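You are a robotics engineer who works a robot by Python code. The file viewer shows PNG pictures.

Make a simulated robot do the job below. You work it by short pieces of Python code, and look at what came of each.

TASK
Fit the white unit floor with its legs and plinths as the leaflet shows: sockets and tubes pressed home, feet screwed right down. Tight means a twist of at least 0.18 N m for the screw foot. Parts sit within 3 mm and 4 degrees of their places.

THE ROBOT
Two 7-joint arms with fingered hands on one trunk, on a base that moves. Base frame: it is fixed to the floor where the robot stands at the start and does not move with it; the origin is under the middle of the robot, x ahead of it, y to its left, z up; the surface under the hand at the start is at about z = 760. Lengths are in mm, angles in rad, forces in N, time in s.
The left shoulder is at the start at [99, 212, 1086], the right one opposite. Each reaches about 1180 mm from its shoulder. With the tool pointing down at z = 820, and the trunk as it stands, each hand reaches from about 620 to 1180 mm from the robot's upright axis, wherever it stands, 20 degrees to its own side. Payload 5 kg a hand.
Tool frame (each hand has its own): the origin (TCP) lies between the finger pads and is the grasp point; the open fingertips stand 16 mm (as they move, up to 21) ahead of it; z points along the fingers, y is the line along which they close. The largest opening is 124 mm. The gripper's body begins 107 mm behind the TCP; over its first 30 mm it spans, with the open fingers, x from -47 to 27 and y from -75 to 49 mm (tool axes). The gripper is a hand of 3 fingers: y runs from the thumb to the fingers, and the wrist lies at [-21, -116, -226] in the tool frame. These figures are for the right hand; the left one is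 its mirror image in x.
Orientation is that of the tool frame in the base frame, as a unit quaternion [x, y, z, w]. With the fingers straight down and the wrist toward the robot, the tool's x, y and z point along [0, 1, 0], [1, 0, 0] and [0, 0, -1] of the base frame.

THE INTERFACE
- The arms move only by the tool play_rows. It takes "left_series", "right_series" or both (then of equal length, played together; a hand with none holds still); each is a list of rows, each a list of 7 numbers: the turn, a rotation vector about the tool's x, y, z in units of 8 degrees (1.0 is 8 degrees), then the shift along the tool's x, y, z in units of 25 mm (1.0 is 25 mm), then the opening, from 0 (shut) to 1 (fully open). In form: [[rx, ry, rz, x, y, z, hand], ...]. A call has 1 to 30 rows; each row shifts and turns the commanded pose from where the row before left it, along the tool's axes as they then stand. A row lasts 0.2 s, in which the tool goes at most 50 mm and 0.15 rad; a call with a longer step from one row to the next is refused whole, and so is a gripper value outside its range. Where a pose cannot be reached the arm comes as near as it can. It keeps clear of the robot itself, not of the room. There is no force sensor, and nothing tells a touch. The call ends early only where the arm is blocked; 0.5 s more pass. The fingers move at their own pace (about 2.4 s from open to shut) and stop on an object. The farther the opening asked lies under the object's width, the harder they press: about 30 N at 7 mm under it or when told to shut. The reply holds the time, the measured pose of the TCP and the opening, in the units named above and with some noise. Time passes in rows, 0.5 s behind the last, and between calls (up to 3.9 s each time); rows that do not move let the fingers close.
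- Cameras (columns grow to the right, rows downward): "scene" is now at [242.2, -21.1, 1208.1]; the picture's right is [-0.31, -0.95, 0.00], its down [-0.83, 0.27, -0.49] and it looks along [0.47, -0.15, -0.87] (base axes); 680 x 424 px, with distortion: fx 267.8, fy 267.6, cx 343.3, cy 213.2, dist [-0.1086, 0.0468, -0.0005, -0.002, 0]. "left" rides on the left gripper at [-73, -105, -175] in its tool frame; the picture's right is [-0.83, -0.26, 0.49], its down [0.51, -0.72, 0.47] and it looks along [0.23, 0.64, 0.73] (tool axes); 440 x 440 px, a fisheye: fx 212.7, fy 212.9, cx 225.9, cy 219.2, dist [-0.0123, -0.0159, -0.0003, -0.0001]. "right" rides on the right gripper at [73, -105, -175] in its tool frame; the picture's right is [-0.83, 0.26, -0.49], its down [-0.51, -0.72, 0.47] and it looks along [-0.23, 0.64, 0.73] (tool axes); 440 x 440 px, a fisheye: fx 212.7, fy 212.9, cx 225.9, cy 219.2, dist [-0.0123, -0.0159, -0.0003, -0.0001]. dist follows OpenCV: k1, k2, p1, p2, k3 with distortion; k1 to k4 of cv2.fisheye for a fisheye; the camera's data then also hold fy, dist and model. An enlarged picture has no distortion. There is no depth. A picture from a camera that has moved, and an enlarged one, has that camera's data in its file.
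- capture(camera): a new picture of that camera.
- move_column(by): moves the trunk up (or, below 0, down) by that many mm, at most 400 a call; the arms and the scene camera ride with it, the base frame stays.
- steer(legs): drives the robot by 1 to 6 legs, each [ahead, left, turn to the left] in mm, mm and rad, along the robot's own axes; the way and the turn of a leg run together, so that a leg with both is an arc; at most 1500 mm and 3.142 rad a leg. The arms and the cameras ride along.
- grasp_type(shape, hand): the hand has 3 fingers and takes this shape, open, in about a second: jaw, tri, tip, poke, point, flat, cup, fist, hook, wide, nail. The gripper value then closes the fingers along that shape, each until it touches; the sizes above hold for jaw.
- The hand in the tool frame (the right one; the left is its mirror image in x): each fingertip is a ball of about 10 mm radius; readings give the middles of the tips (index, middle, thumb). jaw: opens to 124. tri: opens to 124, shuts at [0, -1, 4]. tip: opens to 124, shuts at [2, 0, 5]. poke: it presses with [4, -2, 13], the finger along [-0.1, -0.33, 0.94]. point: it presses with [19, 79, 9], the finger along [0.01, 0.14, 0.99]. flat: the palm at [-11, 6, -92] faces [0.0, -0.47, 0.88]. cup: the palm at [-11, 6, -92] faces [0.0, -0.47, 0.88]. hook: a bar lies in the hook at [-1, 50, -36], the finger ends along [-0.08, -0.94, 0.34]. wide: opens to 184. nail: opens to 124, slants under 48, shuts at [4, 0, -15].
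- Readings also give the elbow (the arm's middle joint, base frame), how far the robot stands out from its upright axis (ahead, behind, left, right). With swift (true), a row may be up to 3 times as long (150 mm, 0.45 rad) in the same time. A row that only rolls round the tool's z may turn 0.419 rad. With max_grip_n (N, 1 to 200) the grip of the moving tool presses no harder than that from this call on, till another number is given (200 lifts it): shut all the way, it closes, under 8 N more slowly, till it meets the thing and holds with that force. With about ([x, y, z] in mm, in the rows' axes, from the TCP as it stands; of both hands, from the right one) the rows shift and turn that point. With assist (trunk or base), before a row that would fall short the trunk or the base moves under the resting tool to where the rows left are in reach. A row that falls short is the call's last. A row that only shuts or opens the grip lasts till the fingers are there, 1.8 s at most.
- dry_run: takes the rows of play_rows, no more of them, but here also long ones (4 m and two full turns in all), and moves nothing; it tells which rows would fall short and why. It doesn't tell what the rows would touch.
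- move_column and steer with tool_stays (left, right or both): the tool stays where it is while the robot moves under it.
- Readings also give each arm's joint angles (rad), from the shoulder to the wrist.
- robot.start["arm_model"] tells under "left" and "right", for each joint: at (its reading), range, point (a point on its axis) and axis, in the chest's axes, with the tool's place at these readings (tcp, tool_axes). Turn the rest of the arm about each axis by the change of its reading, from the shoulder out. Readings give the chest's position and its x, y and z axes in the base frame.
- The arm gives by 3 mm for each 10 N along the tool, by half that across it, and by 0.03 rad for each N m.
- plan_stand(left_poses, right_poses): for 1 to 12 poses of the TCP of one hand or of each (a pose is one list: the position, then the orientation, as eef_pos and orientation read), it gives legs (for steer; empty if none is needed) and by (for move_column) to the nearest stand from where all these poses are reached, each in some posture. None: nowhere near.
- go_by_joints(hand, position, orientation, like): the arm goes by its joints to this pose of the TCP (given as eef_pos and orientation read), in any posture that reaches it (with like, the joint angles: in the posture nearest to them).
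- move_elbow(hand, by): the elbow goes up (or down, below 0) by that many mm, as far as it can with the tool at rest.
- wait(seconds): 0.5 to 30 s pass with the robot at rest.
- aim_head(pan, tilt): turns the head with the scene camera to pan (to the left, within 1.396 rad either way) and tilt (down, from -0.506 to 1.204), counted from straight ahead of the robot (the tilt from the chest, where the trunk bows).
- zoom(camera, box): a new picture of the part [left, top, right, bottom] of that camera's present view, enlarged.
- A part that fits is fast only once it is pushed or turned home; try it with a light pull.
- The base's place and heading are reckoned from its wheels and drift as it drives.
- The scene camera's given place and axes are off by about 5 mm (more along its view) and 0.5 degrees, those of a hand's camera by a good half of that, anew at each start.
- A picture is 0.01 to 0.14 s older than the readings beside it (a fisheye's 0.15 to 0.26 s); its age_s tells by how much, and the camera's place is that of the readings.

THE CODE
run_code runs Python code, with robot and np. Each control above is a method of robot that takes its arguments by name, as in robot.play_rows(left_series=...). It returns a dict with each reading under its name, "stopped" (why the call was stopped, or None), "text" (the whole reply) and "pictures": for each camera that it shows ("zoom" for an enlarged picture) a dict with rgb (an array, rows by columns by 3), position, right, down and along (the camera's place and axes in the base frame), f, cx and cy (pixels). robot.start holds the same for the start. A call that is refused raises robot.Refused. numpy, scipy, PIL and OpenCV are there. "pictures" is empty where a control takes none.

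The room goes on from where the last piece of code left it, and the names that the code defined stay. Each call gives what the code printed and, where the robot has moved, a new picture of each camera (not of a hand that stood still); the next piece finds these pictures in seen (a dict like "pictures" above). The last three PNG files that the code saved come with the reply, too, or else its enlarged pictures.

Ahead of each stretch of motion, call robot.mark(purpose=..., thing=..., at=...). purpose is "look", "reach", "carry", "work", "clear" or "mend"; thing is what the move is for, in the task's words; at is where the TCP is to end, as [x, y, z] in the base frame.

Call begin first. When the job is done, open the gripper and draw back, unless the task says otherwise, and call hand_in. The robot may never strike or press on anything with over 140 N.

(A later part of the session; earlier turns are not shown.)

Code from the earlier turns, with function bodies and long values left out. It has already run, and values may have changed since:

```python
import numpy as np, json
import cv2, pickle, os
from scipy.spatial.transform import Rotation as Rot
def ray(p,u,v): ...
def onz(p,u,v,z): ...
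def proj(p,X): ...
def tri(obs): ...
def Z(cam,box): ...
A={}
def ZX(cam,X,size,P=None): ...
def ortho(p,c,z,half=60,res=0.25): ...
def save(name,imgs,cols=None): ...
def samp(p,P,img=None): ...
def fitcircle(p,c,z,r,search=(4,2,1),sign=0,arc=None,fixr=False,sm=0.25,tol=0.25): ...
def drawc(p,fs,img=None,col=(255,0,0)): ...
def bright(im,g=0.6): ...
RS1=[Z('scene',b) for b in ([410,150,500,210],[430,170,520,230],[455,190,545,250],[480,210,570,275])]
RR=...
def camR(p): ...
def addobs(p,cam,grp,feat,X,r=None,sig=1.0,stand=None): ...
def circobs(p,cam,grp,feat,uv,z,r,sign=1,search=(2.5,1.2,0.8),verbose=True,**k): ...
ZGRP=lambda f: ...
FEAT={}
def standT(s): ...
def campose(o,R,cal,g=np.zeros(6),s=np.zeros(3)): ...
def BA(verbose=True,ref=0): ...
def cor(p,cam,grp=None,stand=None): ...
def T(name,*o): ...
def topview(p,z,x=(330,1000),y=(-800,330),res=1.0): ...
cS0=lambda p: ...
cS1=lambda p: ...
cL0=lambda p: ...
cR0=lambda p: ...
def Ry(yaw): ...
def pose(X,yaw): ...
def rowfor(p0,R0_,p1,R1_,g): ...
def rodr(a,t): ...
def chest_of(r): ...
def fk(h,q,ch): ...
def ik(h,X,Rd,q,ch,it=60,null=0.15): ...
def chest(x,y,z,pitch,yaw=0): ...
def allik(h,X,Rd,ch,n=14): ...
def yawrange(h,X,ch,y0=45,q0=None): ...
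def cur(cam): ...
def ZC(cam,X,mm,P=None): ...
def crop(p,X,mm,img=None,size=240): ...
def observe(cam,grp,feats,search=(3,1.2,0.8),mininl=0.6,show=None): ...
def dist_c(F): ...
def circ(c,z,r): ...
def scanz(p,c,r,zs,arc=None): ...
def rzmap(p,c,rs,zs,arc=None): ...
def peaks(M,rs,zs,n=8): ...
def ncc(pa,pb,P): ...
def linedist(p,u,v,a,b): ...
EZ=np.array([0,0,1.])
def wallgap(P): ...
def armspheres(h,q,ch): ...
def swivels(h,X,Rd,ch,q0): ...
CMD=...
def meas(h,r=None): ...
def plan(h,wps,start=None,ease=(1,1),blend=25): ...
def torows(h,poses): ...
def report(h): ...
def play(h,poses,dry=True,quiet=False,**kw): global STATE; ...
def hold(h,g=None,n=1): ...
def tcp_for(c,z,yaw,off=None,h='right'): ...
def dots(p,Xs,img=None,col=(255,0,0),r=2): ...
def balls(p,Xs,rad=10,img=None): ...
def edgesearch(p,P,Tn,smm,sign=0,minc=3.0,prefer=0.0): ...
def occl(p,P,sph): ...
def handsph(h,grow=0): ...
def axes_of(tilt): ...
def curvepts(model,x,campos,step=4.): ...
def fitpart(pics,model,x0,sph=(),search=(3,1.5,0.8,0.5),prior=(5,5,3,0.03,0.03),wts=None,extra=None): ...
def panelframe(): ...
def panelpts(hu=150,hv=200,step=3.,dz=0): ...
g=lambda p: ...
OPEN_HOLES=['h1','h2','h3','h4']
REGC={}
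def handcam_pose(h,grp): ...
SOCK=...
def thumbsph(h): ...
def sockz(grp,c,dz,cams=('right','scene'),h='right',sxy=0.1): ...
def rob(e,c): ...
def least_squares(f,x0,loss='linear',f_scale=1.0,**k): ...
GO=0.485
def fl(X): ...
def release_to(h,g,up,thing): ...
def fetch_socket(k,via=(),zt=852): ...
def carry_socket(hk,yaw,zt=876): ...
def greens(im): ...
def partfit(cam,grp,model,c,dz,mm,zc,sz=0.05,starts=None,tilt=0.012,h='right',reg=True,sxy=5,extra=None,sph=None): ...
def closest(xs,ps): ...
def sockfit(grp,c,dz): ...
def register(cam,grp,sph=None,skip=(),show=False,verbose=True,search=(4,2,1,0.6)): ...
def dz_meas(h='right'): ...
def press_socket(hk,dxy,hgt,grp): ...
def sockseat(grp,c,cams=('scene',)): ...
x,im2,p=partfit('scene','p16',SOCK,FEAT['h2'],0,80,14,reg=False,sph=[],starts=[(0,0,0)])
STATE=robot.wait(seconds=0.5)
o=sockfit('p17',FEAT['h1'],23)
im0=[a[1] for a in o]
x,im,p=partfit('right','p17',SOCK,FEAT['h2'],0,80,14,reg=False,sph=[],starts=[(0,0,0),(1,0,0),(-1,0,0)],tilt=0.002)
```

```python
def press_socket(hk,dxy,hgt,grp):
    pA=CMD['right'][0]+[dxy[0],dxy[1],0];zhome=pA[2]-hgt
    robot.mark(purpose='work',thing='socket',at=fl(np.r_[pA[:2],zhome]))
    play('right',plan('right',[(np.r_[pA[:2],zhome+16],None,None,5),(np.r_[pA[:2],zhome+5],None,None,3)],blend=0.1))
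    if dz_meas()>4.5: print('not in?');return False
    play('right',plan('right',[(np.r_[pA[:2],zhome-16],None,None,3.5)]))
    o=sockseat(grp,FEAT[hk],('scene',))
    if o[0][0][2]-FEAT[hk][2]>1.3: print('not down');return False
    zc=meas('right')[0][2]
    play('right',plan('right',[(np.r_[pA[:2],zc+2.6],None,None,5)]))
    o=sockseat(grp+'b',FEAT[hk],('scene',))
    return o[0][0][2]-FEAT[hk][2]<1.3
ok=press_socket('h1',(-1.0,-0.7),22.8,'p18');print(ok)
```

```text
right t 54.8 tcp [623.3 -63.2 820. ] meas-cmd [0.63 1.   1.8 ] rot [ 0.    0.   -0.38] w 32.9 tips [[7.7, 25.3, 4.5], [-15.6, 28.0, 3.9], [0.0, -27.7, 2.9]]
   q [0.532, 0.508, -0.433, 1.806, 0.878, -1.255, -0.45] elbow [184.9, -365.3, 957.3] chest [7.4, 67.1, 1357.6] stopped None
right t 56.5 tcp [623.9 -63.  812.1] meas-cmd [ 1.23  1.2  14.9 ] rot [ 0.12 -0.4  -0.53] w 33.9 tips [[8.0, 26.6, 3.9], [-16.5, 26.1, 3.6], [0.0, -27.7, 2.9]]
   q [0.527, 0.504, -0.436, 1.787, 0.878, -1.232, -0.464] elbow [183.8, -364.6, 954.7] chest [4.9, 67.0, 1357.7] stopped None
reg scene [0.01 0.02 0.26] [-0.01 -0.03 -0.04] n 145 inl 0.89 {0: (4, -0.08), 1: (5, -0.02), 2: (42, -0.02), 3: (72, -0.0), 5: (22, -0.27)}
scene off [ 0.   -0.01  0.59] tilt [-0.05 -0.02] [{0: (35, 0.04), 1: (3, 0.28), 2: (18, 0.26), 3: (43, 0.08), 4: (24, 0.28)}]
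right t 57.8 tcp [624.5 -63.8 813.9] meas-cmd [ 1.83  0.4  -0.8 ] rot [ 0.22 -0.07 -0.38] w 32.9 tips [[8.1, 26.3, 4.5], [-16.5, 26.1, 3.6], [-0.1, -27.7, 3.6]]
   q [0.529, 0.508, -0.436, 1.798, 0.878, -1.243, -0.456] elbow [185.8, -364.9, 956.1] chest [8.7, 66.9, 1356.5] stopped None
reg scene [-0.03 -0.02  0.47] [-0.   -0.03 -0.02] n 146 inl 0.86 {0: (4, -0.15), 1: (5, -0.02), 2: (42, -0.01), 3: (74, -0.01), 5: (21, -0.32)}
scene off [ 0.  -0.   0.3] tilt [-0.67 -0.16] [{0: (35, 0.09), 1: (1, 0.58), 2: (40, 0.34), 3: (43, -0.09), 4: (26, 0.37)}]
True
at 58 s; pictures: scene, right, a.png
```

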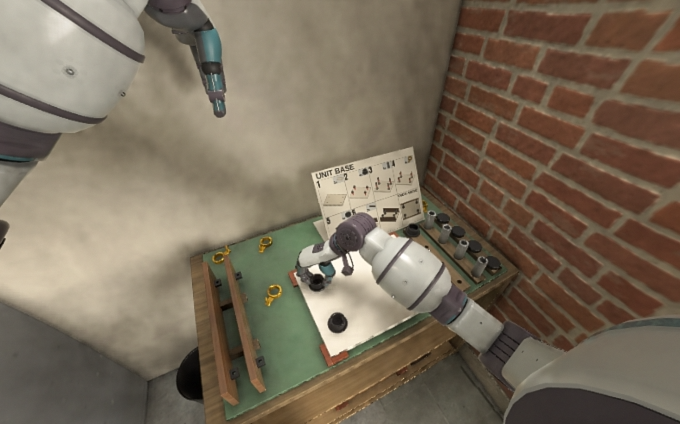

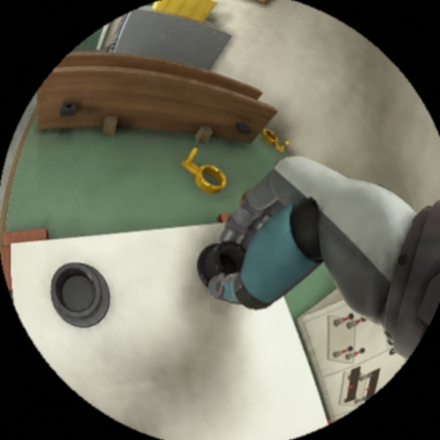

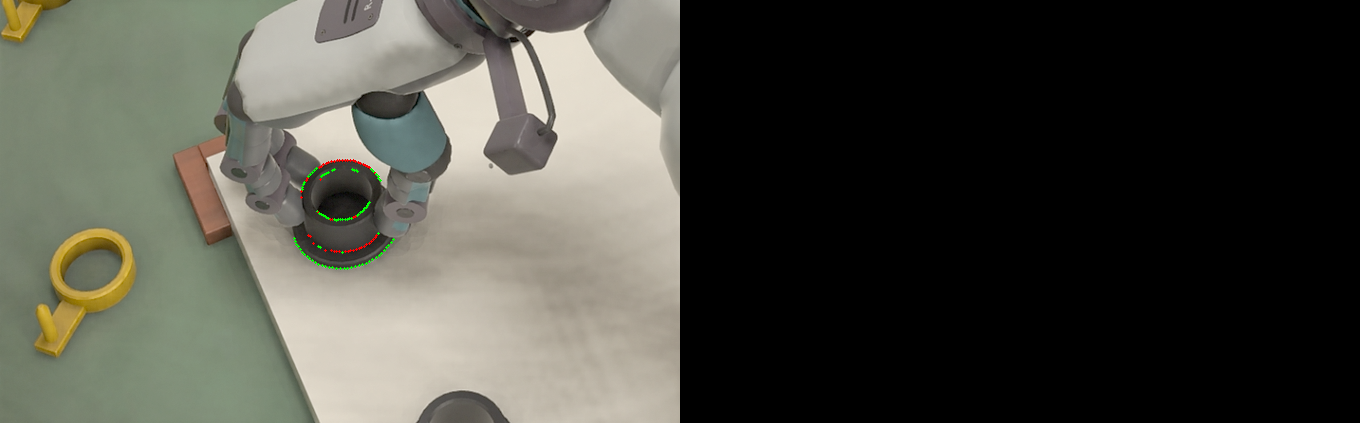

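```python
def carry_socket(hk,yaw,zt=876):
    p0=CMD['right'][0].copy();t=tcp_for(FEAT[hk],836,yaw)
    robot.mark(purpose='carry',thing='socket',at=fl(t-[0,0,22.4]))
    ps=plan('right',[(p0+[0,0,20],None,None,9),(np.r_[p0[:2],zt],None,None,22),(np.r_[t[:2],zt],yaw,None,38),(t,None,None,14)],blend=22)
    play('right',ps+[ps[-1]]*2)
del REGC['S2']
release_to('right',GO,40,'socket')
fetch_socket('s1',zt=850)
carry_socket('h3',35,zt=860)
OPEN_HOLES.remove('h3')
o=sockfit('p19',FEAT['h3'],22.6)
```

```text
right t 64.9 tcp [ 708.6 -472.4  818.1] meas-cmd [-0.44  0.18  2.1 ] rot [-0.25  0.07 -0.04] w 37.3 tips [[7.4, 25.4, 5.3], [-16.3, 26.0, 4.5], [-0.7, -30.4, 3.8]]
   q [0.489, 0.689, -0.017, 1.442, 0.773, -1.079, -0.164] elbow [156.5, -448.4, 1005.6] chest [6.9, 66.9, 1356.6] stopped None
right t 67.6 tcp [ 647.1 -350.7  837.4] meas-cmd [-0.64  1.34  1.4 ] rot [ 0.05  0.1  -0.03] w 33.2 tips [[8.9, 25.0, 5.2], [-15.4, 26.0, 3.2], [-0.3, -28.9, 3.2]]
   q [0.407, 0.737, -0.084, 1.655, 1.063, -1.183, -0.524] elbow [124.7, -467.4, 1006.3] chest [6.6, 66.9, 1356.8] stopped None
reg right [0.39 0.72 0.38] [ 0.05  0.06 -0.02] n 120 inl 0.97 {0: (72, -0.02), 1: (31, -0.01), 3: (17, -0.19)}
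right off [ 0.9  -0.61 22.6 ] tilt [-1.26 -0.47] [{0: (25, -0.1), 1: (6, 0.03), 2: (7, 0.36), 3: (53, -0.03), 4: (19, 0.13)}]
  tool by camera - cmd [-0.98 -0.17  0.64] [-0.07 -0.03 -0.  ] in tool [-4.41  0.39 23.41]
reg scene [-0.26 -0.12  0.52] [-0.02 -0.01 -0.04] n 320 inl 1.00 {0: (84, -0.03), 1: (64, 0.0), 2: (98, 0.0), 3: (74, 0.0)}
scene off [ 0.35 -0.19 22.6 ] tilt [-0.47  0.03] [{0: (36, -0.1), 2: (33, 0.45), 3: (90, -0.02), 4: (33, 0.12)}]
rays meet at [ 1.08 -0.62 21.98] [0.22, 0.22] angle 24
at 68 s; pictures: scene, right, a.png
```

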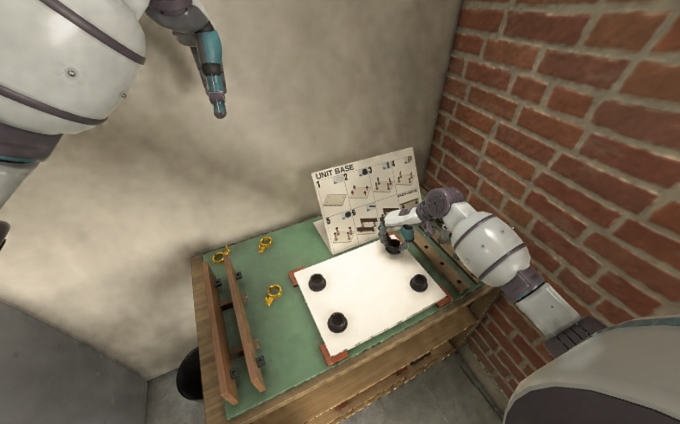

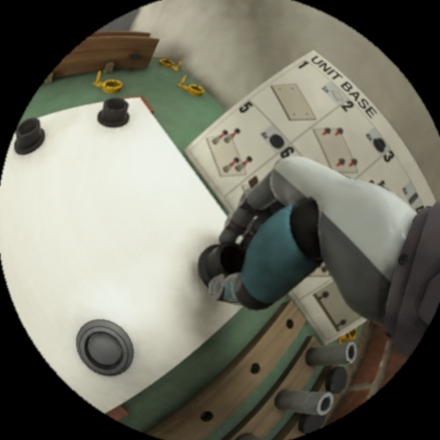

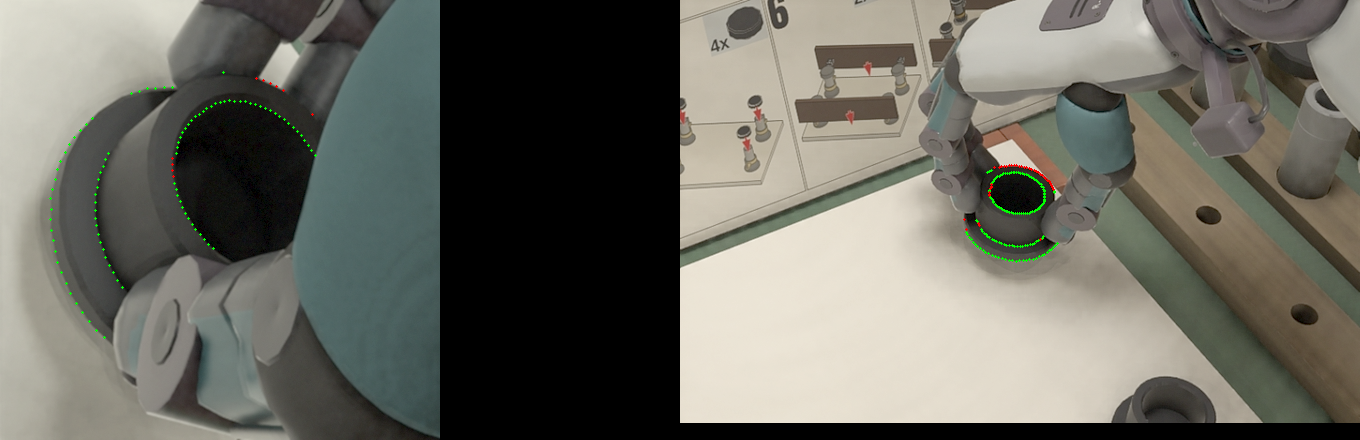

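```python
ok=press_socket('h3',(-0.9,0.6),22.3,'p20');print(ok)
rs=np.arange(9,19,0.2);zs=np.arange(780,864,0.5)
for p,k in [(cS0(A['s4']),'t4'),(cS1(RS1[3]),'t4'),(cS1(RS1[2]),'t3'),(cR0(RR[1]),'t1'),(cR0(RR[2]),'t3')]:
    M=rzmap(p,FEAT[k],rs,zs);print(k,FEAT[k],[tuple(map(float,a)) for a in peaks(M,rs,zs)])
# side silhouettes
def silh(p,c,zs,r0):
    v=p['position'][:2]-c[:2];v/=np.linalg.norm(v);w=np.array([-v[1],v[0],0]);out=[]
    for s in (1,-1):
        P=np.array([[c[0],c[1],z] for z in zs])+s*r0*w;Tn=np.tile(EZ*s,(len(zs),1))
        uv,n,ok,sc=edgesearch(p,P,Tn,2,0,2);u0=proj(p,P);u1=proj(p,P+s*w);out.append(r0+((uv-u0)*n).sum(1)/((u1-u0)*n).sum(1))
    return out
print(silh(cS1(RS1[2]),FEAT['t3'],np.arange(795,855,8.),15.5));print(silh(cS0(A['s4']),FEAT['t4'],np.arange(795,855,8.),15.5))
```

```text
right t 69.0 tcp [ 646.6 -351.6  823.4] meas-cmd [-0.24 -0.16  4.7 ] rot [-0.1   0.05 -0.03] w 33.2 tips [[9.1, 26.2, 5.1], [-15.4, 26.0, 3.2], [0.9, -27.4, 2.7]]
   q [0.401, 0.726, -0.091, 1.634, 1.059, -1.162, -0.541] elbow [121.8, -460.7, 1003.6] chest [7.7, 67.7, 1356.8] stopped None
not in?
False
t4 [ 460.19 -573.14  858.91] [(10.0, 859.0, 0.357), (16.0, 859.0, 0.265), (11.4, 860.0, 0.232), (13.4, 861.5, 0.197), (17.0, 787.5, 0.157), (15.2, 862.5, 0.128), (16.2, 829.5, 0.116), (16.2, 839.5, 0.115)]
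t4 [ 460.19 -573.14  858.91] [(10.2, 859.0, 0.346), (16.0, 859.0, 0.283), (11.4, 860.0, 0.224), (13.2, 861.5, 0.207), (16.6, 787.0, 0.179), (16.0, 786.5, 0.152), (15.4, 863.0, 0.115), (16.2, 839.5, 0.113)]
t3 [ 544.91 -566.65  858.87] [(10.2, 859.0, 0.343), (16.2, 859.0, 0.286), (16.6, 787.0, 0.216), (11.4, 860.0, 0.21), (16.0, 786.5, 0.184), (13.4, 861.5, 0.17), (15.0, 862.5, 0.124), (16.2, 855.0, 0.119)]
t1 [ 714.55 -553.26  858.91] [(10.2, 859.0, 0.245), (9.0, 843.5, 0.134), (13.2, 854.0, 0.127), (16.6, 787.5, 0.122), (15.8, 859.0, 0.118), (9.6, 847.5, 0.087), (16.0, 849.5, 0.08), (16.2, 831.0, 0.071)]
t3 [ 544.91 -566.65  858.87] [(10.6, 858.5, 0.206), (15.8, 860.5, 0.173), (11.4, 862.5, 0.154), (9.0, 848.5, 0.15), (9.6, 851.5, 0.145), (15.0, 863.5, 0.134), (9.8, 846.0, 0.132), (11.6, 836.5, 0.128)]
[array([15.92, 14.26, 15.98, 15.97, 15.97, 15.96, 15.96, 16.01]), array([16.09, 16.02, 16.27, 16.14, 16.19, 16.19, 16.12, 16.12])]
[array([15.78, 15.83, 15.89, 15.82, 15.88, 15.87, 15.87, 15.86]), array([16.06, 15.86, 16.17, 16.16, 16.15, 14.57, 16.14, 16.07])]
at 69 s; pictures: scene, right
```

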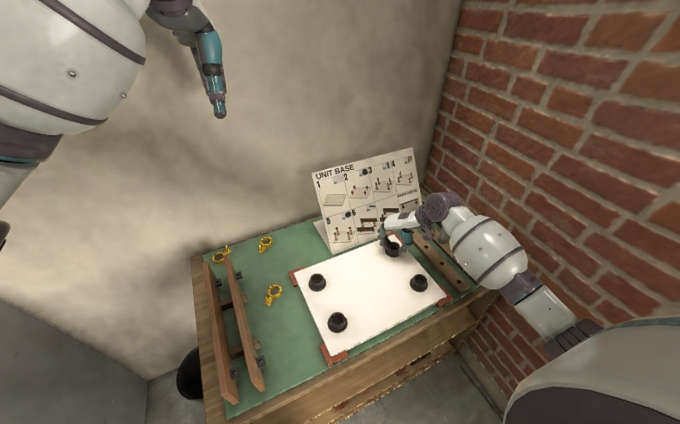

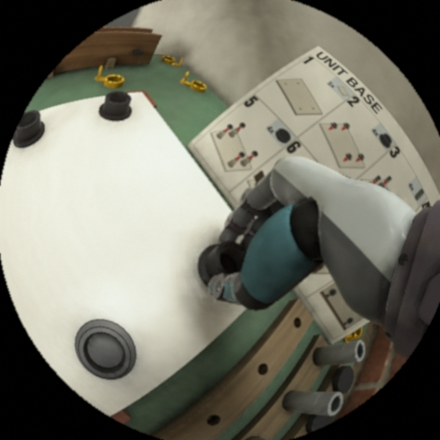

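```python
o=[partfit(cam,'p21',SOCK,FEAT['h3'],0,80,14,sz=10,sxy=0.03,starts=[(0,0,6),(0,0,8),(0,0,10),(0,0,12)]) for cam in ('right','scene')]
save('a.png',[a[1] for a in o],2)
```

```text
reg right [ 0.38  0.46 -0.9 ] [ 0.06 -0.01 -0.02] n 113 inl 1.00 {0: (71, -0.0), 1: (29, 0.03), 3: (13, 0.11)}
right off [0.   0.01 8.75] tilt [-1.24 -0.24] [{0: (16, -0.04), 1: (6, -0.27), 2: (13, 0.03), 3: (24, -0.03), 4: (20, 0.16)}]
  tool by camera - cmd [-0.96 -0.06  4.02] [-0.03 -0.22  0.  ] in tool [-4.44  0.25 23.36]
reg scene [-0.27 -0.12  0.48] [-0.02 -0.01 -0.04] n 323 inl 1.00 {0: (85, -0.03), 1: (66, 0.0), 2: (98, 0.0), 3: (74, -0.01)}
scene off [0.01 0.01 7.79] tilt [-1.15  1.6 ] [{0: (36, 0.01), 2: (32, 0.21), 3: (34, -0.03), 4: (31, 0.23)}]
at 69 s; pictures: a.png
```

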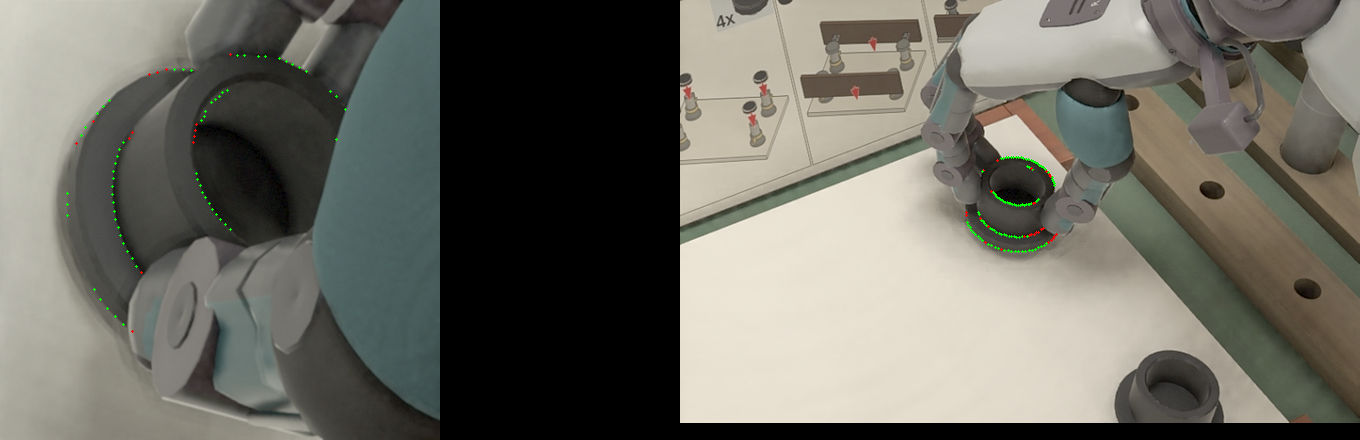

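```python
pA=CMD['right'][0].copy();zhome=pA[2]-5
play('right',plan('right',[(np.r_[pA[:2],zhome-16],None,None,3.5)]))
o=sockseat('p22',FEAT['h3'],('scene',))
assert o[0][0][2]-FEAT['h3'][2]<1.3
zc=meas('right')[0][2]
play('right',plan('right',[(np.r_[pA[:2],zc+2.2],None,None,5)]))
o=sockseat('p23',FEAT['h3'],('right','scene'))
```

```text
right t 70.6 tcp [ 647.1 -351.6  812. ] meas-cmd [ 0.26 -0.16 14.3 ] rot [-0.11 -0.46 -0.28] w 34.5 tips [[9.1, 24.6, 4.0], [-14.5, 26.4, 3.6], [0.9, -29.4, 2.9]]
   q [0.396, 0.717, -0.094, 1.613, 1.058, -1.14, -0.559] elbow [123.6, -459.4, 1003.4] chest [4.1, 67.9, 1359.4] stopped None
reg scene [-0.33 -0.23  0.3 ] [-0.02 -0.   -0.05] n 323 inl 1.00 {0: (85, -0.03), 1: (65, -0.01), 2: (99, 0.0), 3: (74, -0.01)}
scene off [ 0.   -0.   -0.31] tilt [-0.27  1.07] [{0: (37, 0.12), 2: (35, 0.23), 3: (32, -0.1), 4: (30, 0.23)}]
right t 71.8 tcp [ 647.9 -352.   813.4] meas-cmd [ 1.06 -0.56 -0.8 ] rot [ 0.05 -0.15 -0.18] w 33.6 tips [[8.5, 24.8, 5.1], [-14.5, 26.4, 3.6], [0.9, -29.4, 2.9]]
   q [0.398, 0.723, -0.094, 1.625, 1.059, -1.15, -0.548] elbow [125.5, -461.0, 1002.2] chest [8.6, 67.5, 1357.0] stopped None
reg right [-1.3   0.27  0.29] [ 0.02 -0.01  0.02] n 112 inl 0.97 {0: (72, 0.0), 1: (29, 0.01), 3: (11, 0.1)}
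right off [ 0.01 -0.01  0.1 ] tilt [0.15 0.45] [{0: (25, 0.01), 1: (6, -0.09), 2: (14, 0.13), 3: (31, -0.02), 4: (20, 0.17)}]
  tool by camera - cmd [ 0.04 -0.36 -0.57] [ 0.01 -0.09 -0.08] in tool [-3.68 -0.36 22.9 ]
reg scene [-0.34 -0.12  0.45] [-0.03 -0.   -0.03] n 324 inl 1.00 {0: (85, -0.03), 1: (66, -0.0), 2: (99, -0.0), 3: (74, -0.01)}
scene off [ 0.01  0.   -0.29] tilt [-0.25  1.13] [{0: (38, 0.06), 1: (1, 0.35), 2: (39, 0.23), 3: (30, -0.02), 4: (31, 0.12)}]
at 72 s; pictures: scene, right, a.png
```

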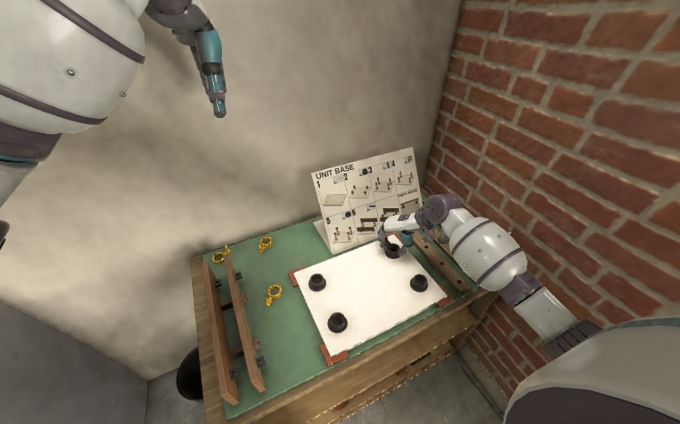

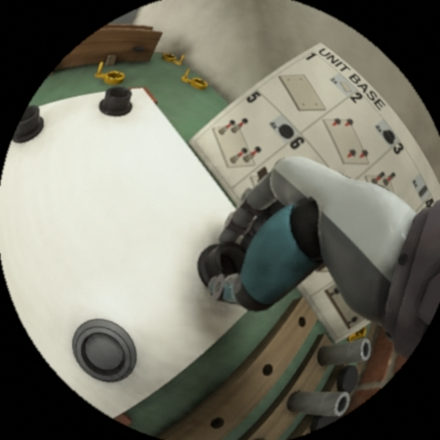

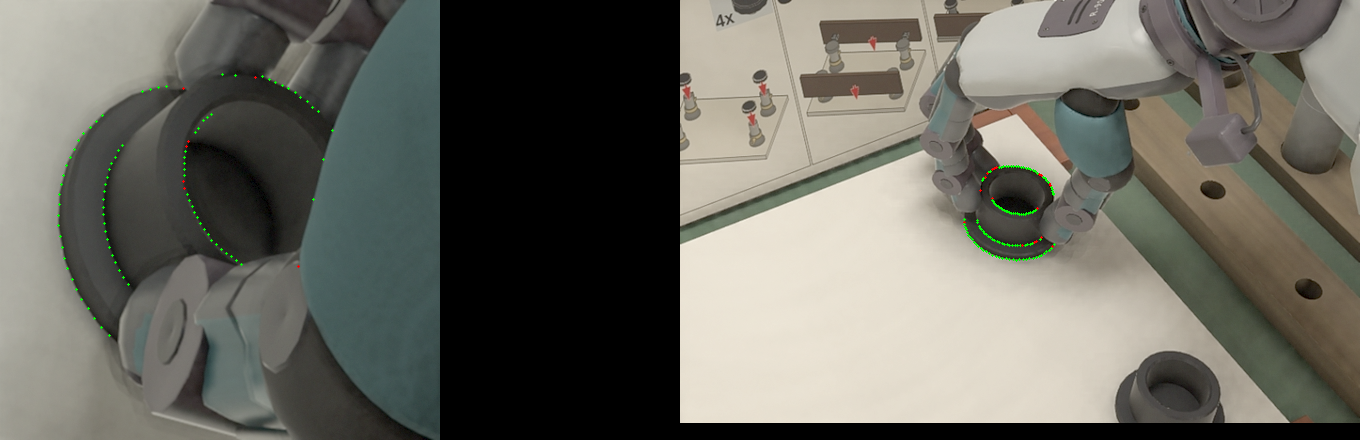

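```python
GT=0.39
def fetch_tube(k,zt=905,first=False):
    p0=CMD['right'][0].copy();g=tcp_for(FEAT[k],845,4.5)
    robot.mark(purpose='reach',thing='tube',at=fl(g))
    w=[(p0+[0,0,24],None,None,14),(np.r_[p0[:2],zt],None,None,28)] if p0[2]+30<zt else [(np.r_[p0[:2],max(zt,p0[2]+10)],None,None,14)]
    ps=plan('right',w+[(np.r_[g[:2],zt],4.5,GT,38),(g+[0,0,28],None,GT,18),(g,None,GT,9)],blend=18)
    ps+=[(ps[-1][0],ps[-1][1],0.0)]
    play('right',ps)
    assert 10<STATE['right_width']<34
def carry_tube(hk,yaw,zt=912):
    p0=CMD['right'][0].copy();t=tcp_for(FEAT[hk],897,yaw)
    robot.mark(purpose='carry',thing='tube',at=fl(t-[0,0,28]))
    ps=plan('right',[(p0+[0,0,20],None,None,9),(np.r_[p0[:2],zt],None,None,24),(np.r_[t[:2],zt],yaw,None,38),(t,None,None,10)],blend=22)
    play('right',ps+[ps[-1]]*2)
release_to('right',GO,70,'socket')
fetch_tube('t1',zt=895)
carry_tube('h1',55)
register('right','t1');register('scene','t1')
c=FEAT['h1']+[0,0,70]
pa=cor(ZC('right',c,130),'right','t1');pb=cor(ZC('scene',c,100),'scene','t1')
save('a.png',[bright(pa['rgb']),bright(pb['rgb'])],2)
```

```text
right t 78.3 tcp [ 714.7 -549.6  845.5] meas-cmd [-0.52  0.6   0.5 ] rot [-0.08 -0.08 -0.04] w 24.6 tips [[8.9, 19.1, 5.2], [-16.0, 19.2, 4.8], [-0.7, -26.2, 3.5]]
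   q [0.553, 0.761, 0.017, 1.314, 0.895, -1.089, -0.298] elbow [171.7, -476.3, 1035.4] chest [8.4, 66.9, 1356.9] stopped None
right t 82.9 tcp [623.4 -65.4 896.5] meas-cmd [-0.27 -1.9  -0.5 ] rot [-0.03 -0.11  0.09] w 20.8 tips [[9.3, 18.0, 5.0], [-16.1, 18.3, 4.1], [-0.7, -23.5, 2.9]]
   q [0.604, 0.536, -0.414, 1.902, 0.923, -1.374, -0.368] elbow [210.5, -376.7, 973.4] chest [8.4, 67.2, 1356.9] stopped None
reg right [-0.74 -0.46  0.04] [ 0.06 -0.03  0.01] n 102 inl 0.99 {0: (39, 0.0), 3: (63, -0.03)}
reg scene [-0.15 -0.01  0.79] [-0.02 -0.02 -0.02] n 180 inl 0.95 {0: (41, -0.02), 2: (65, -0.01), 3: (74, -0.01)}
at 83 s; pictures: scene, right, a.png
```

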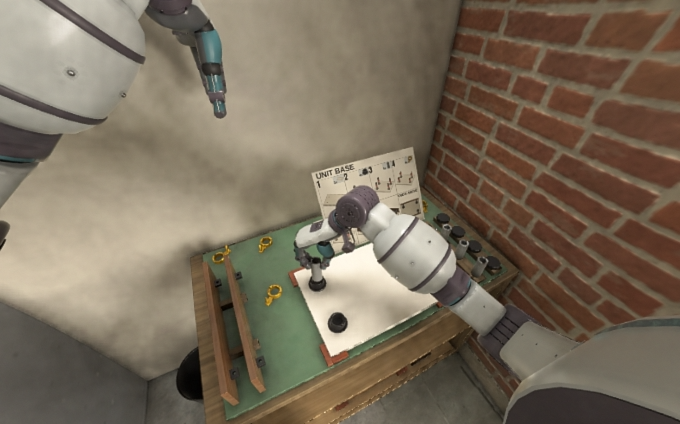

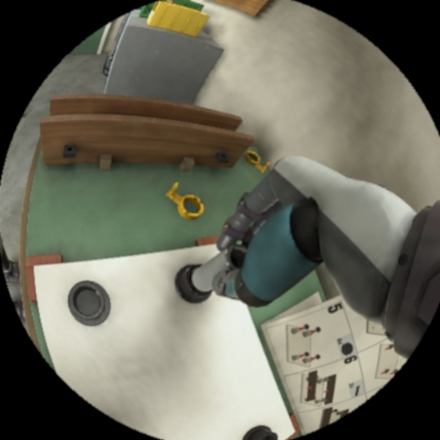

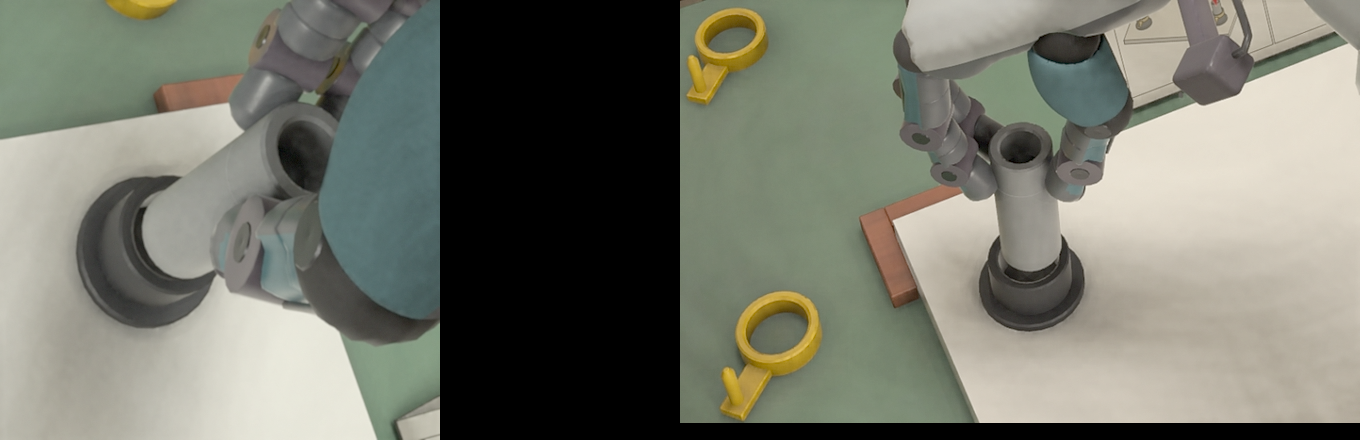

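```python
TL=85.0
TUBE=[(16.0,1.0,(-75,75),0,3),(16.0,TL-1,'far',0,3),(10.2,TL-1.1,'all',1,1.5)]
def sides(r,z0,z1,idn=9,step=2.):
    def ex(x,p):
        Rm=axes_of(x[3:5]);v=Rm.T@(p['position']-x[:3]);d=np.hypot(v[0],v[1]);az=np.arctan2(v[1],v[0]);a=np.arccos(r/d)
        zs=np.arange(z0,z1,step);L=[];Tn=[]
        for s in (1,-1):
            L.append(np.stack([np.full(len(zs),r*np.cos(az+s*a)),np.full(len(zs),r*np.sin(az+s*a)),zs],-1));Tn.append(np.tile(EZ*s,(len(zs),1)))
        n=2*len(zs);return np.concatenate(L),np.concatenate(Tn),np.zeros(n),np.full(n,2.5),np.r_[[idn]*len(zs),[idn+1]*len(zs)]
    return ex
def jointfit(pics,model,x0,sph,extra=None,prior=(5,5,2,0.03,0.03),starts=None):
    best=None
    for d in starts or [(0,0,0),(1.5,0,0),(-1.5,0,0),(0,1.5,0),(0,-1.5,0),(2,2,0),(-2,-2,0),(2,-2,0),(-2,2,0)]:
        x,info,ims=fitpart(pics,model,np.r_[np.array(x0[:3])+d,x0[3:]],sph,search=(2,1.2,0.7,0.5),prior=prior,extra=extra)
        s=sum(greens(i) for i in ims)
        if best is None or s>best[0]: best=(s,x,info,ims)
    return best[1:]
SOCKLOW=[(29.1,0.5,'near',1,3),(28.75,4.5,((95,130),(230,265)),1,3),(22.2,5,(-70,70),0,0.7)]
def tubefit(hk,grp,dz,reg=True,prior=(5,5,2,0.03,0.03),starts=None,cams=('right','scene'),model=None,z0=3):
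    c=FEAT[hk];pics=[]
    for cam in cams:
        if reg: register(cam,grp)
        p=cor(ZC(cam,c+[0,0,dz+30],120),cam,grp);pics.append(p)
        x,info,_=fitpart([p],SOCKLOW,np.r_[c,0,0],thumbsph('right'),search=(1.5,0.8,0.5),prior=(2,2,0.02,0.001,0.001));print(' socket in',cam,(x[:3]-c)[:2])
    x,info,ims=jointfit(pics,model or TUBE,np.r_[c+[0,0,dz],0,0],thumbsph('right'),sides(16.0,z0,TL-3),prior,starts)
    print('tube bottom',x[:3]-c,'tilt',np.degrees(x[3:]),'top',(x[:3]+axes_of(x[3:])[:,2]*TL-c),info)
    if 'right' in cams:
        pt,Rt=handcam_pose('right',grp);print('  tool by camera - cmd',pt-CMD['right'][0],np.degrees(Rot.from_matrix(Rt@CMD['right'][1].T).as_rotvec()),'in tool',Rt.T@(x[:3]-pt))
    save('a.png',ims,2);return x
x=tubefit('h1','t1',36,reg=False)
```

```text
socket in right [0.06 0.29]
 socket in scene [0.44 0.31]
tube bottom [-1.14 -1.58 34.99] tilt [0.24 0.5 ] top [ -0.39  -1.94 119.99] [{0: (38, -0.03), 1: (16, 0.09), 2: (62, -0.24), 9: (5, 0.18), 10: (39, 0.03)}, {0: (14, 0.48), 1: (39, 0.08), 2: (90, -0.09), 9: (21, -0.19), 10: (31, -0.12)}]
  tool by camera - cmd [-1.47 -1.88 -0.74] [-0.06 -0.09  0.12] in tool [-2.97 -0.48 70.61]
at 83 s; pictures: a.png
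```

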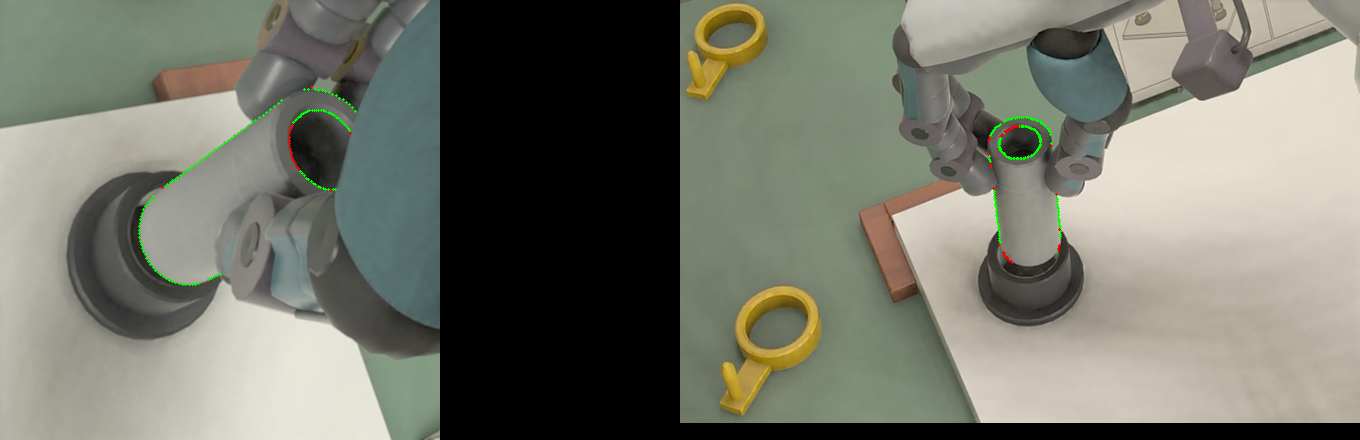

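```python
c=FEAT['h1'];pics=[cor(ZC(cam,c+[0,0,66],120),cam,'t1') for cam in ('right','scene')]
for L_ in (80,81,82,83,84,85,86):
    M=[(16.0,1.0,(-75,75),0,3),(16.0,L_-1,'far',0,3),(10.1,L_-1.1,'all',1,1.5)]
    x,info,ims=jointfit(pics,M,np.r_[c+[-1,-1.6,120-L_],0,0],thumbsph('right'),sides(16.0,3,L_-3),starts=[(0,0,0),(-1,0,1),(1,0,-1)])
    print(L_,sum(greens(i) for i in ims),x[:3]-c,np.degrees(x[3:]),'top',x[2]+L_-c[2],[i.get(0) for i in info])
save('a.png',[cv2.resize(bright(pics[1]['rgb'])[200:330,290:410],None,fx=5,fy=5,interpolation=cv2.INTER_CUBIC)])
```

```text
80 966 [-1.01 -1.53 40.03] [0.29 0.38] top 120.02728858548039 [(4, -0.19), (4, -0.38)]
81 976 [-2.8  -1.27 38.84] [0.49 1.83] top 119.84451672792818 [(18, -0.05), (38, -0.1)]
82 1084 [-1.98 -1.55 37.67] [0.27 1.33] top 119.66658301640587 [(25, -0.35), (38, -0.07)]
83 1190 [-1.42 -1.6  36.89] [0.23 0.74] top 119.8864836177695 [(26, -0.41), (38, 0.01)]
84 1211 [-0.9  -1.62 36.21] [0.21 0.17] top 120.20776623986899 [(18, -0.37), (38, 0.04)]
85 1175 [-1.15 -1.61 35.07] [0.2  0.42] top 120.06948642359612 [(38, -0.05), (16, 0.47)]
86 1199 [-0.75 -1.52 34.18] [0.27 0.08] top 120.18406009009607 [(38, 0.03), (7, 0.43)]
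at 83 s; pictures: a.png
```

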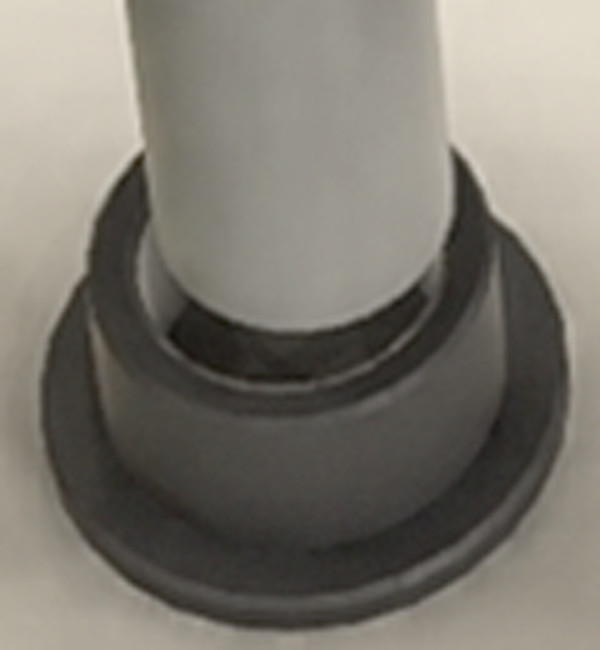

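```python
TUBETOP=[(16.0,TL-1,'far',0,3),(10.1,TL-1.1,'all',1,1.5)]
def tubeseat(hk,grp,cams=('right','scene'),guess=(8,11,14,17,20)):
    c=FEAT[hk];pics=[]
    for cam in cams:
        register(cam,grp,verbose=False);pics.append(cor(ZC(cam,c+[0,0,55],120),cam,grp))
    x,info,ims=jointfit(pics,TUBETOP,np.r_[c,0,0],thumbsph('right'),sides(16.0,26,TL-3),(0.1,0.1,10,0.02,0.02),[(0,0,d) for d in guess])
    print('tube bottom',x[:3]-c,'tilt',np.degrees(x[3:]),info)
    if 'right' in cams:
        pt,Rt=handcam_pose('right',grp);print('  tool by camera - cmd',pt-CMD['right'][0],np.degrees(Rot.from_matrix(Rt@CMD['right'][1].T).as_rotvec()),'in tool',Rt.T@(x[:3]-pt))
    save('a.png',ims,2);return x
pA=CMD['right'][0]+[1.3,1.85,0];zhome=pA[2]-27;b0=dz_meas()
robot.mark(purpose='work',thing='tube',at=fl(np.r_[pA[:2],zhome]))
play('right',plan('right',[(pA-[0,0,3],None,None,3),(np.r_[pA[:2],zhome+12],None,None,3)],blend=0.1))
print('give',dz_meas()-b0)
if dz_meas()-b0<4.5:
    ps=plan('right',[(np.r_[pA[:2],zhome-10],None,None,3.5)]);play('right',ps+ps[-1:])
x=tubeseat('h1','t2')
```

```text
right t 84.5 tcp [624.6 -62.2 882.7] meas-cmd [-0.37 -0.55  0.7 ] rot [-0.03 -0.11  0.09] w 20.9 tips [[9.3, 18.0, 5.0], [-16.1, 18.3, 4.1], [-0.7, -23.5, 2.9]]
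   q [0.593, 0.529, -0.424, 1.885, 0.911, -1.351, -0.38] elbow [208.3, -374.5, 971.3] chest [8.3, 66.9, 1356.9] stopped None
give 1.2000000000000455
right t 86.5 tcp [624.7 -62.5 866. ] meas-cmd [-0.27 -0.85  6.  ] rot [-0.03 -0.11  0.09] w 20.9 tips [[7.4, 16.2, 4.8], [-15.5, 17.3, 4.1], [0.0, -24.2, 3.5]]
   q [0.579, 0.527, -0.431, 1.862, 0.902, -1.321, -0.4] elbow [203.0, -372.6, 967.7] chest [7.2, 67.2, 1356.4] stopped None
tube bottom [0.05 0.06 5.39] tilt [-0.38 -0.19] [{0: (16, 0.04), 1: (63, -0.07), 10: (27, -0.08)}, {0: (39, 0.1), 1: (90, -0.11), 9: (7, -0.1), 10: (19, 0.1)}]
  tool by camera - cmd [-1.27 -1.07  5.54] [-0.08 -0.08  0.11] in tool [-3.29 -1.45 69.49]
at 87 s; pictures: scene, right, a.png
```

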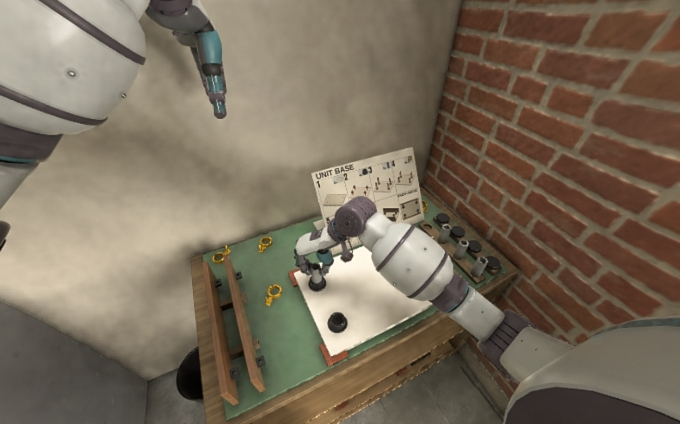

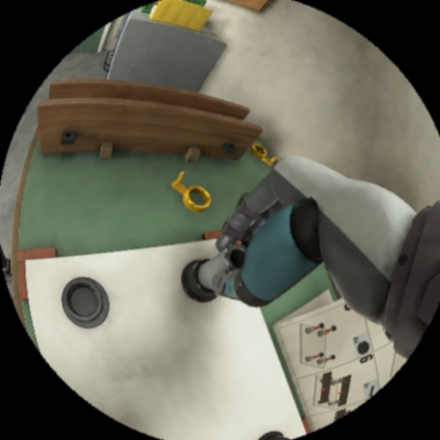

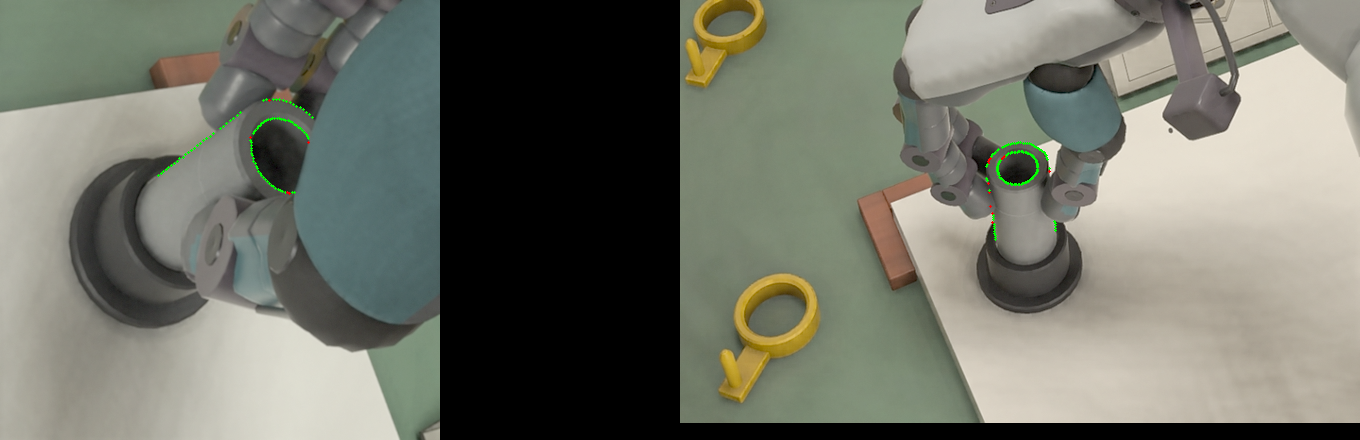

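```python
p=cor(ZC('scene',FEAT['h2']+[0,0,14],60),'scene','t2');v=p['position']-FEAT['h2'];az=np.degrees(np.arctan2(v[1],v[0]))
zs=np.arange(0,14,0.5);sc=scanz(p,FEAT['h2'],16.1,FEAT['h2'][2]+zs,(az+130,az+230));print([(float(a),round(float(b),3)) for a,b in zip(zs,sc)])
ps=plan('right',[(np.r_[pA[:2],zhome-17],None,None,3.5)]);play('right',ps+ps[-1:])
x=tubeseat('h1','t3',guess=(3,5,7))
```

```text
[(0.0, 0.07), (0.5, 0.073), (1.0, 0.073), (1.5, 0.07), (2.0, 0.066), (2.5, 0.062), (3.0, 0.056), (3.5, 0.051), (4.0, 0.041), (4.5, 0.033), (5.0, 0.029), (5.5, 0.032), (6.0, 0.041), (6.5, 0.048), (7.0, 0.055), (7.5, 0.06), (8.0, 0.064), (8.5, 0.067), (9.0, 0.069), (9.5, 0.071), (10.0, 0.072), (10.5, 0.072), (11.0, 0.071), (11.5, 0.068), (12.0, 0.064), (12.5, 0.061), (13.0, 0.058), (13.5, 0.059)]
right t 87.4 tcp [624.1 -61.  865.6] meas-cmd [-0.87  0.65 12.6 ] rot [-0.18 -0.18  0.09] w 20.9 tips [[8.4, 17.1, 4.2], [-15.5, 17.3, 4.1], [0.0, -24.2, 3.5]]
   q [0.581, 0.525, -0.435, 1.855, 0.902, -1.318, -0.401] elbow [202.5, -368.1, 968.3] chest [5.2, 66.8, 1357.7] stopped None
tube bottom [0.03 0.09 5.13] tilt [-0.28 -0.15] [{0: (16, 0.07), 1: (62, -0.11), 10: (26, -0.02)}, {0: (40, 0.1), 1: (87, -0.1), 9: (5, -0.11), 10: (19, 0.11)}]
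  tool by camera - cmd [-1.43 -0.54 11.67] [-0.08 -0.27  0.15] in tool [-3.5  -1.92 68.9 ]
at 87 s; pictures: scene, a.png
```

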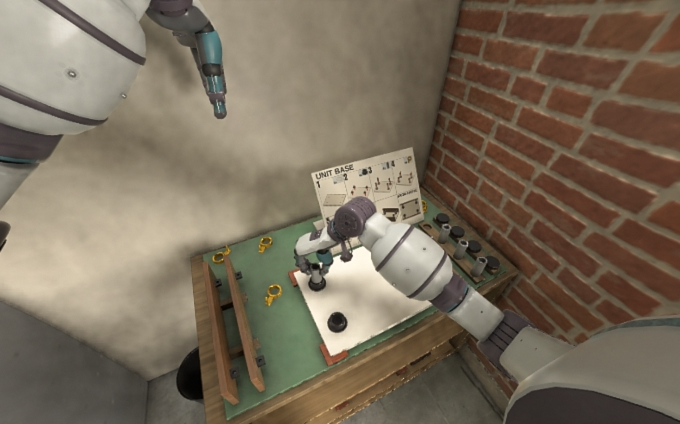

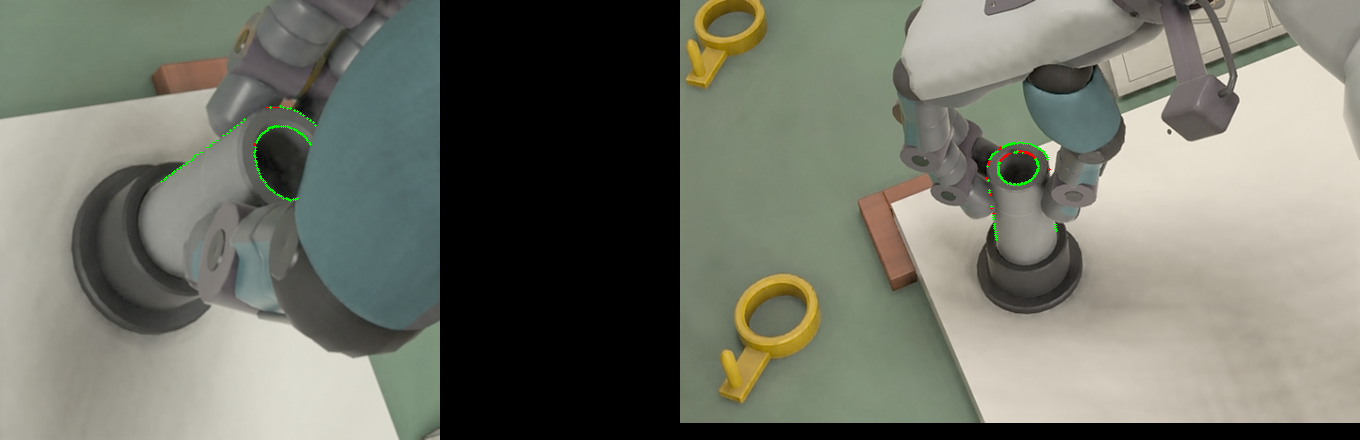

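```python
def pull_tube(hk,grp,b0):
    zc=meas('right')[0][2]-b0
    ps=plan('right',[(np.r_[CMD['right'][0][:2],zc+3.0],None,None,5)]);play('right',ps+ps[-1:])
    print('give',dz_meas()-b0)
    x=tubeseat(hk,grp,guess=(5,7));return x[2]-FEAT[hk][2]
z=pull_tube('h1','t4',b0);assert z<5.9
release_to('right',0.42,45,'tube')
fetch_tube('t2',zt=912)
carry_tube('h2',55)
TUBE=[(16.1,1.3,(-75,75),0,3),(16.0,TL-1,'far',0,3),(10.1,TL-1.1,'all',1,1.5)]
x=tubefit('h2','t5',35.5)
```

```text
right t 88.8 tcp [624.9 -62.  868.2] meas-cmd [-0.07 -0.35 -0.9 ] rot [0.   0.   0.09] w 19.4 tips [[8.9, 16.8, 4.5], [-15.7, 17.8, 4.6], [0.0, -24.2, 3.5]]
   q [0.583, 0.529, -0.431, 1.866, 0.906, -1.325, -0.394] elbow [202.4, -374.6, 968.2] chest [9.4, 66.4, 1356.2] stopped None
give -0.39999999999997726
tube bottom [0.11 0.01 4.95] tilt [-0.2   0.65] [{0: (15, 0.04), 1: (61, -0.13), 10: (28, -0.11)}, {0: (38, 0.09), 1: (90, -0.2), 9: (7, -0.11), 10: (19, -0.0)}]
  tool by camera - cmd [-0.41 -1.17 -3.5 ] [0.08 0.04 0.26] in tool [-2.84 -1.96 69.98]
right t 96.9 tcp [ 631.8 -557.4  846.3] meas-cmd [ 1.36 -0.47  1.3 ] rot [-0.08  0.08 -0.04] w 25.3 tips [[8.6, 19.2, 5.3], [-16.0, 18.8, 4.4], [-0.1, -23.2, 3.0]]
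   q [0.3, 0.808, 0.166, 1.52, 0.942, -1.096, -0.257] elbow [86.2, -495.4, 1030.1] chest [8.9, 66.5, 1357.1] stopped None
right t 101.6 tcp [475.5 -77.2 897.9] meas-cmd [ 1.34 -1.94  0.9 ] rot [ 0.11 -0.03 -0.02] w 22.0 tips [[8.6, 19.2, 5.3], [-16.2, 18.2, 5.2], [2.2, -22.8, 3.8]]
   q [0.298, 0.651, -0.316, 2.257, 0.88, -1.36, -0.258] elbow [88.3, -426.5, 968.9] chest [9.2, 66.7, 1356.9] stopped None
reg right [-1.17  0.19  0.27] [ 0.05 -0.11 -0.01] n 142 inl 0.94 {0: (40, -0.0), 2: (32, -0.1), 3: (33, 0.08), 22: (37, 0.07)}
 socket in right [0.72 0.06]
reg scene [0.1  0.18 0.36] [-0.04 -0.06 -0.12] n 190 inl 0.93 {0: (59, -0.0), 2: (58, -0.01), 3: (73, -0.0)}
 socket in scene [0.67 0.09]
tube bottom [-0.49 -0.3  34.81] tilt [-0.13  0.24] top [ -0.14  -0.11 119.81] [{0: (35, 0.08), 1: (14, -0.15), 2: (52, -0.0), 9: (5, 0.14), 10: (26, -0.14)}, {0: (37, -0.28), 1: (35, 0.1), 2: (89, -0.23), 9: (17, 0.01), 10: (30, -0.05)}]
  tool by camera - cmd [-0.46 -1.35 -0.12] [ 0.19 -0.15  0.06] in tool [-2.36 -0.36 71.42]
at 102 s; pictures: scene, right, a.png
```

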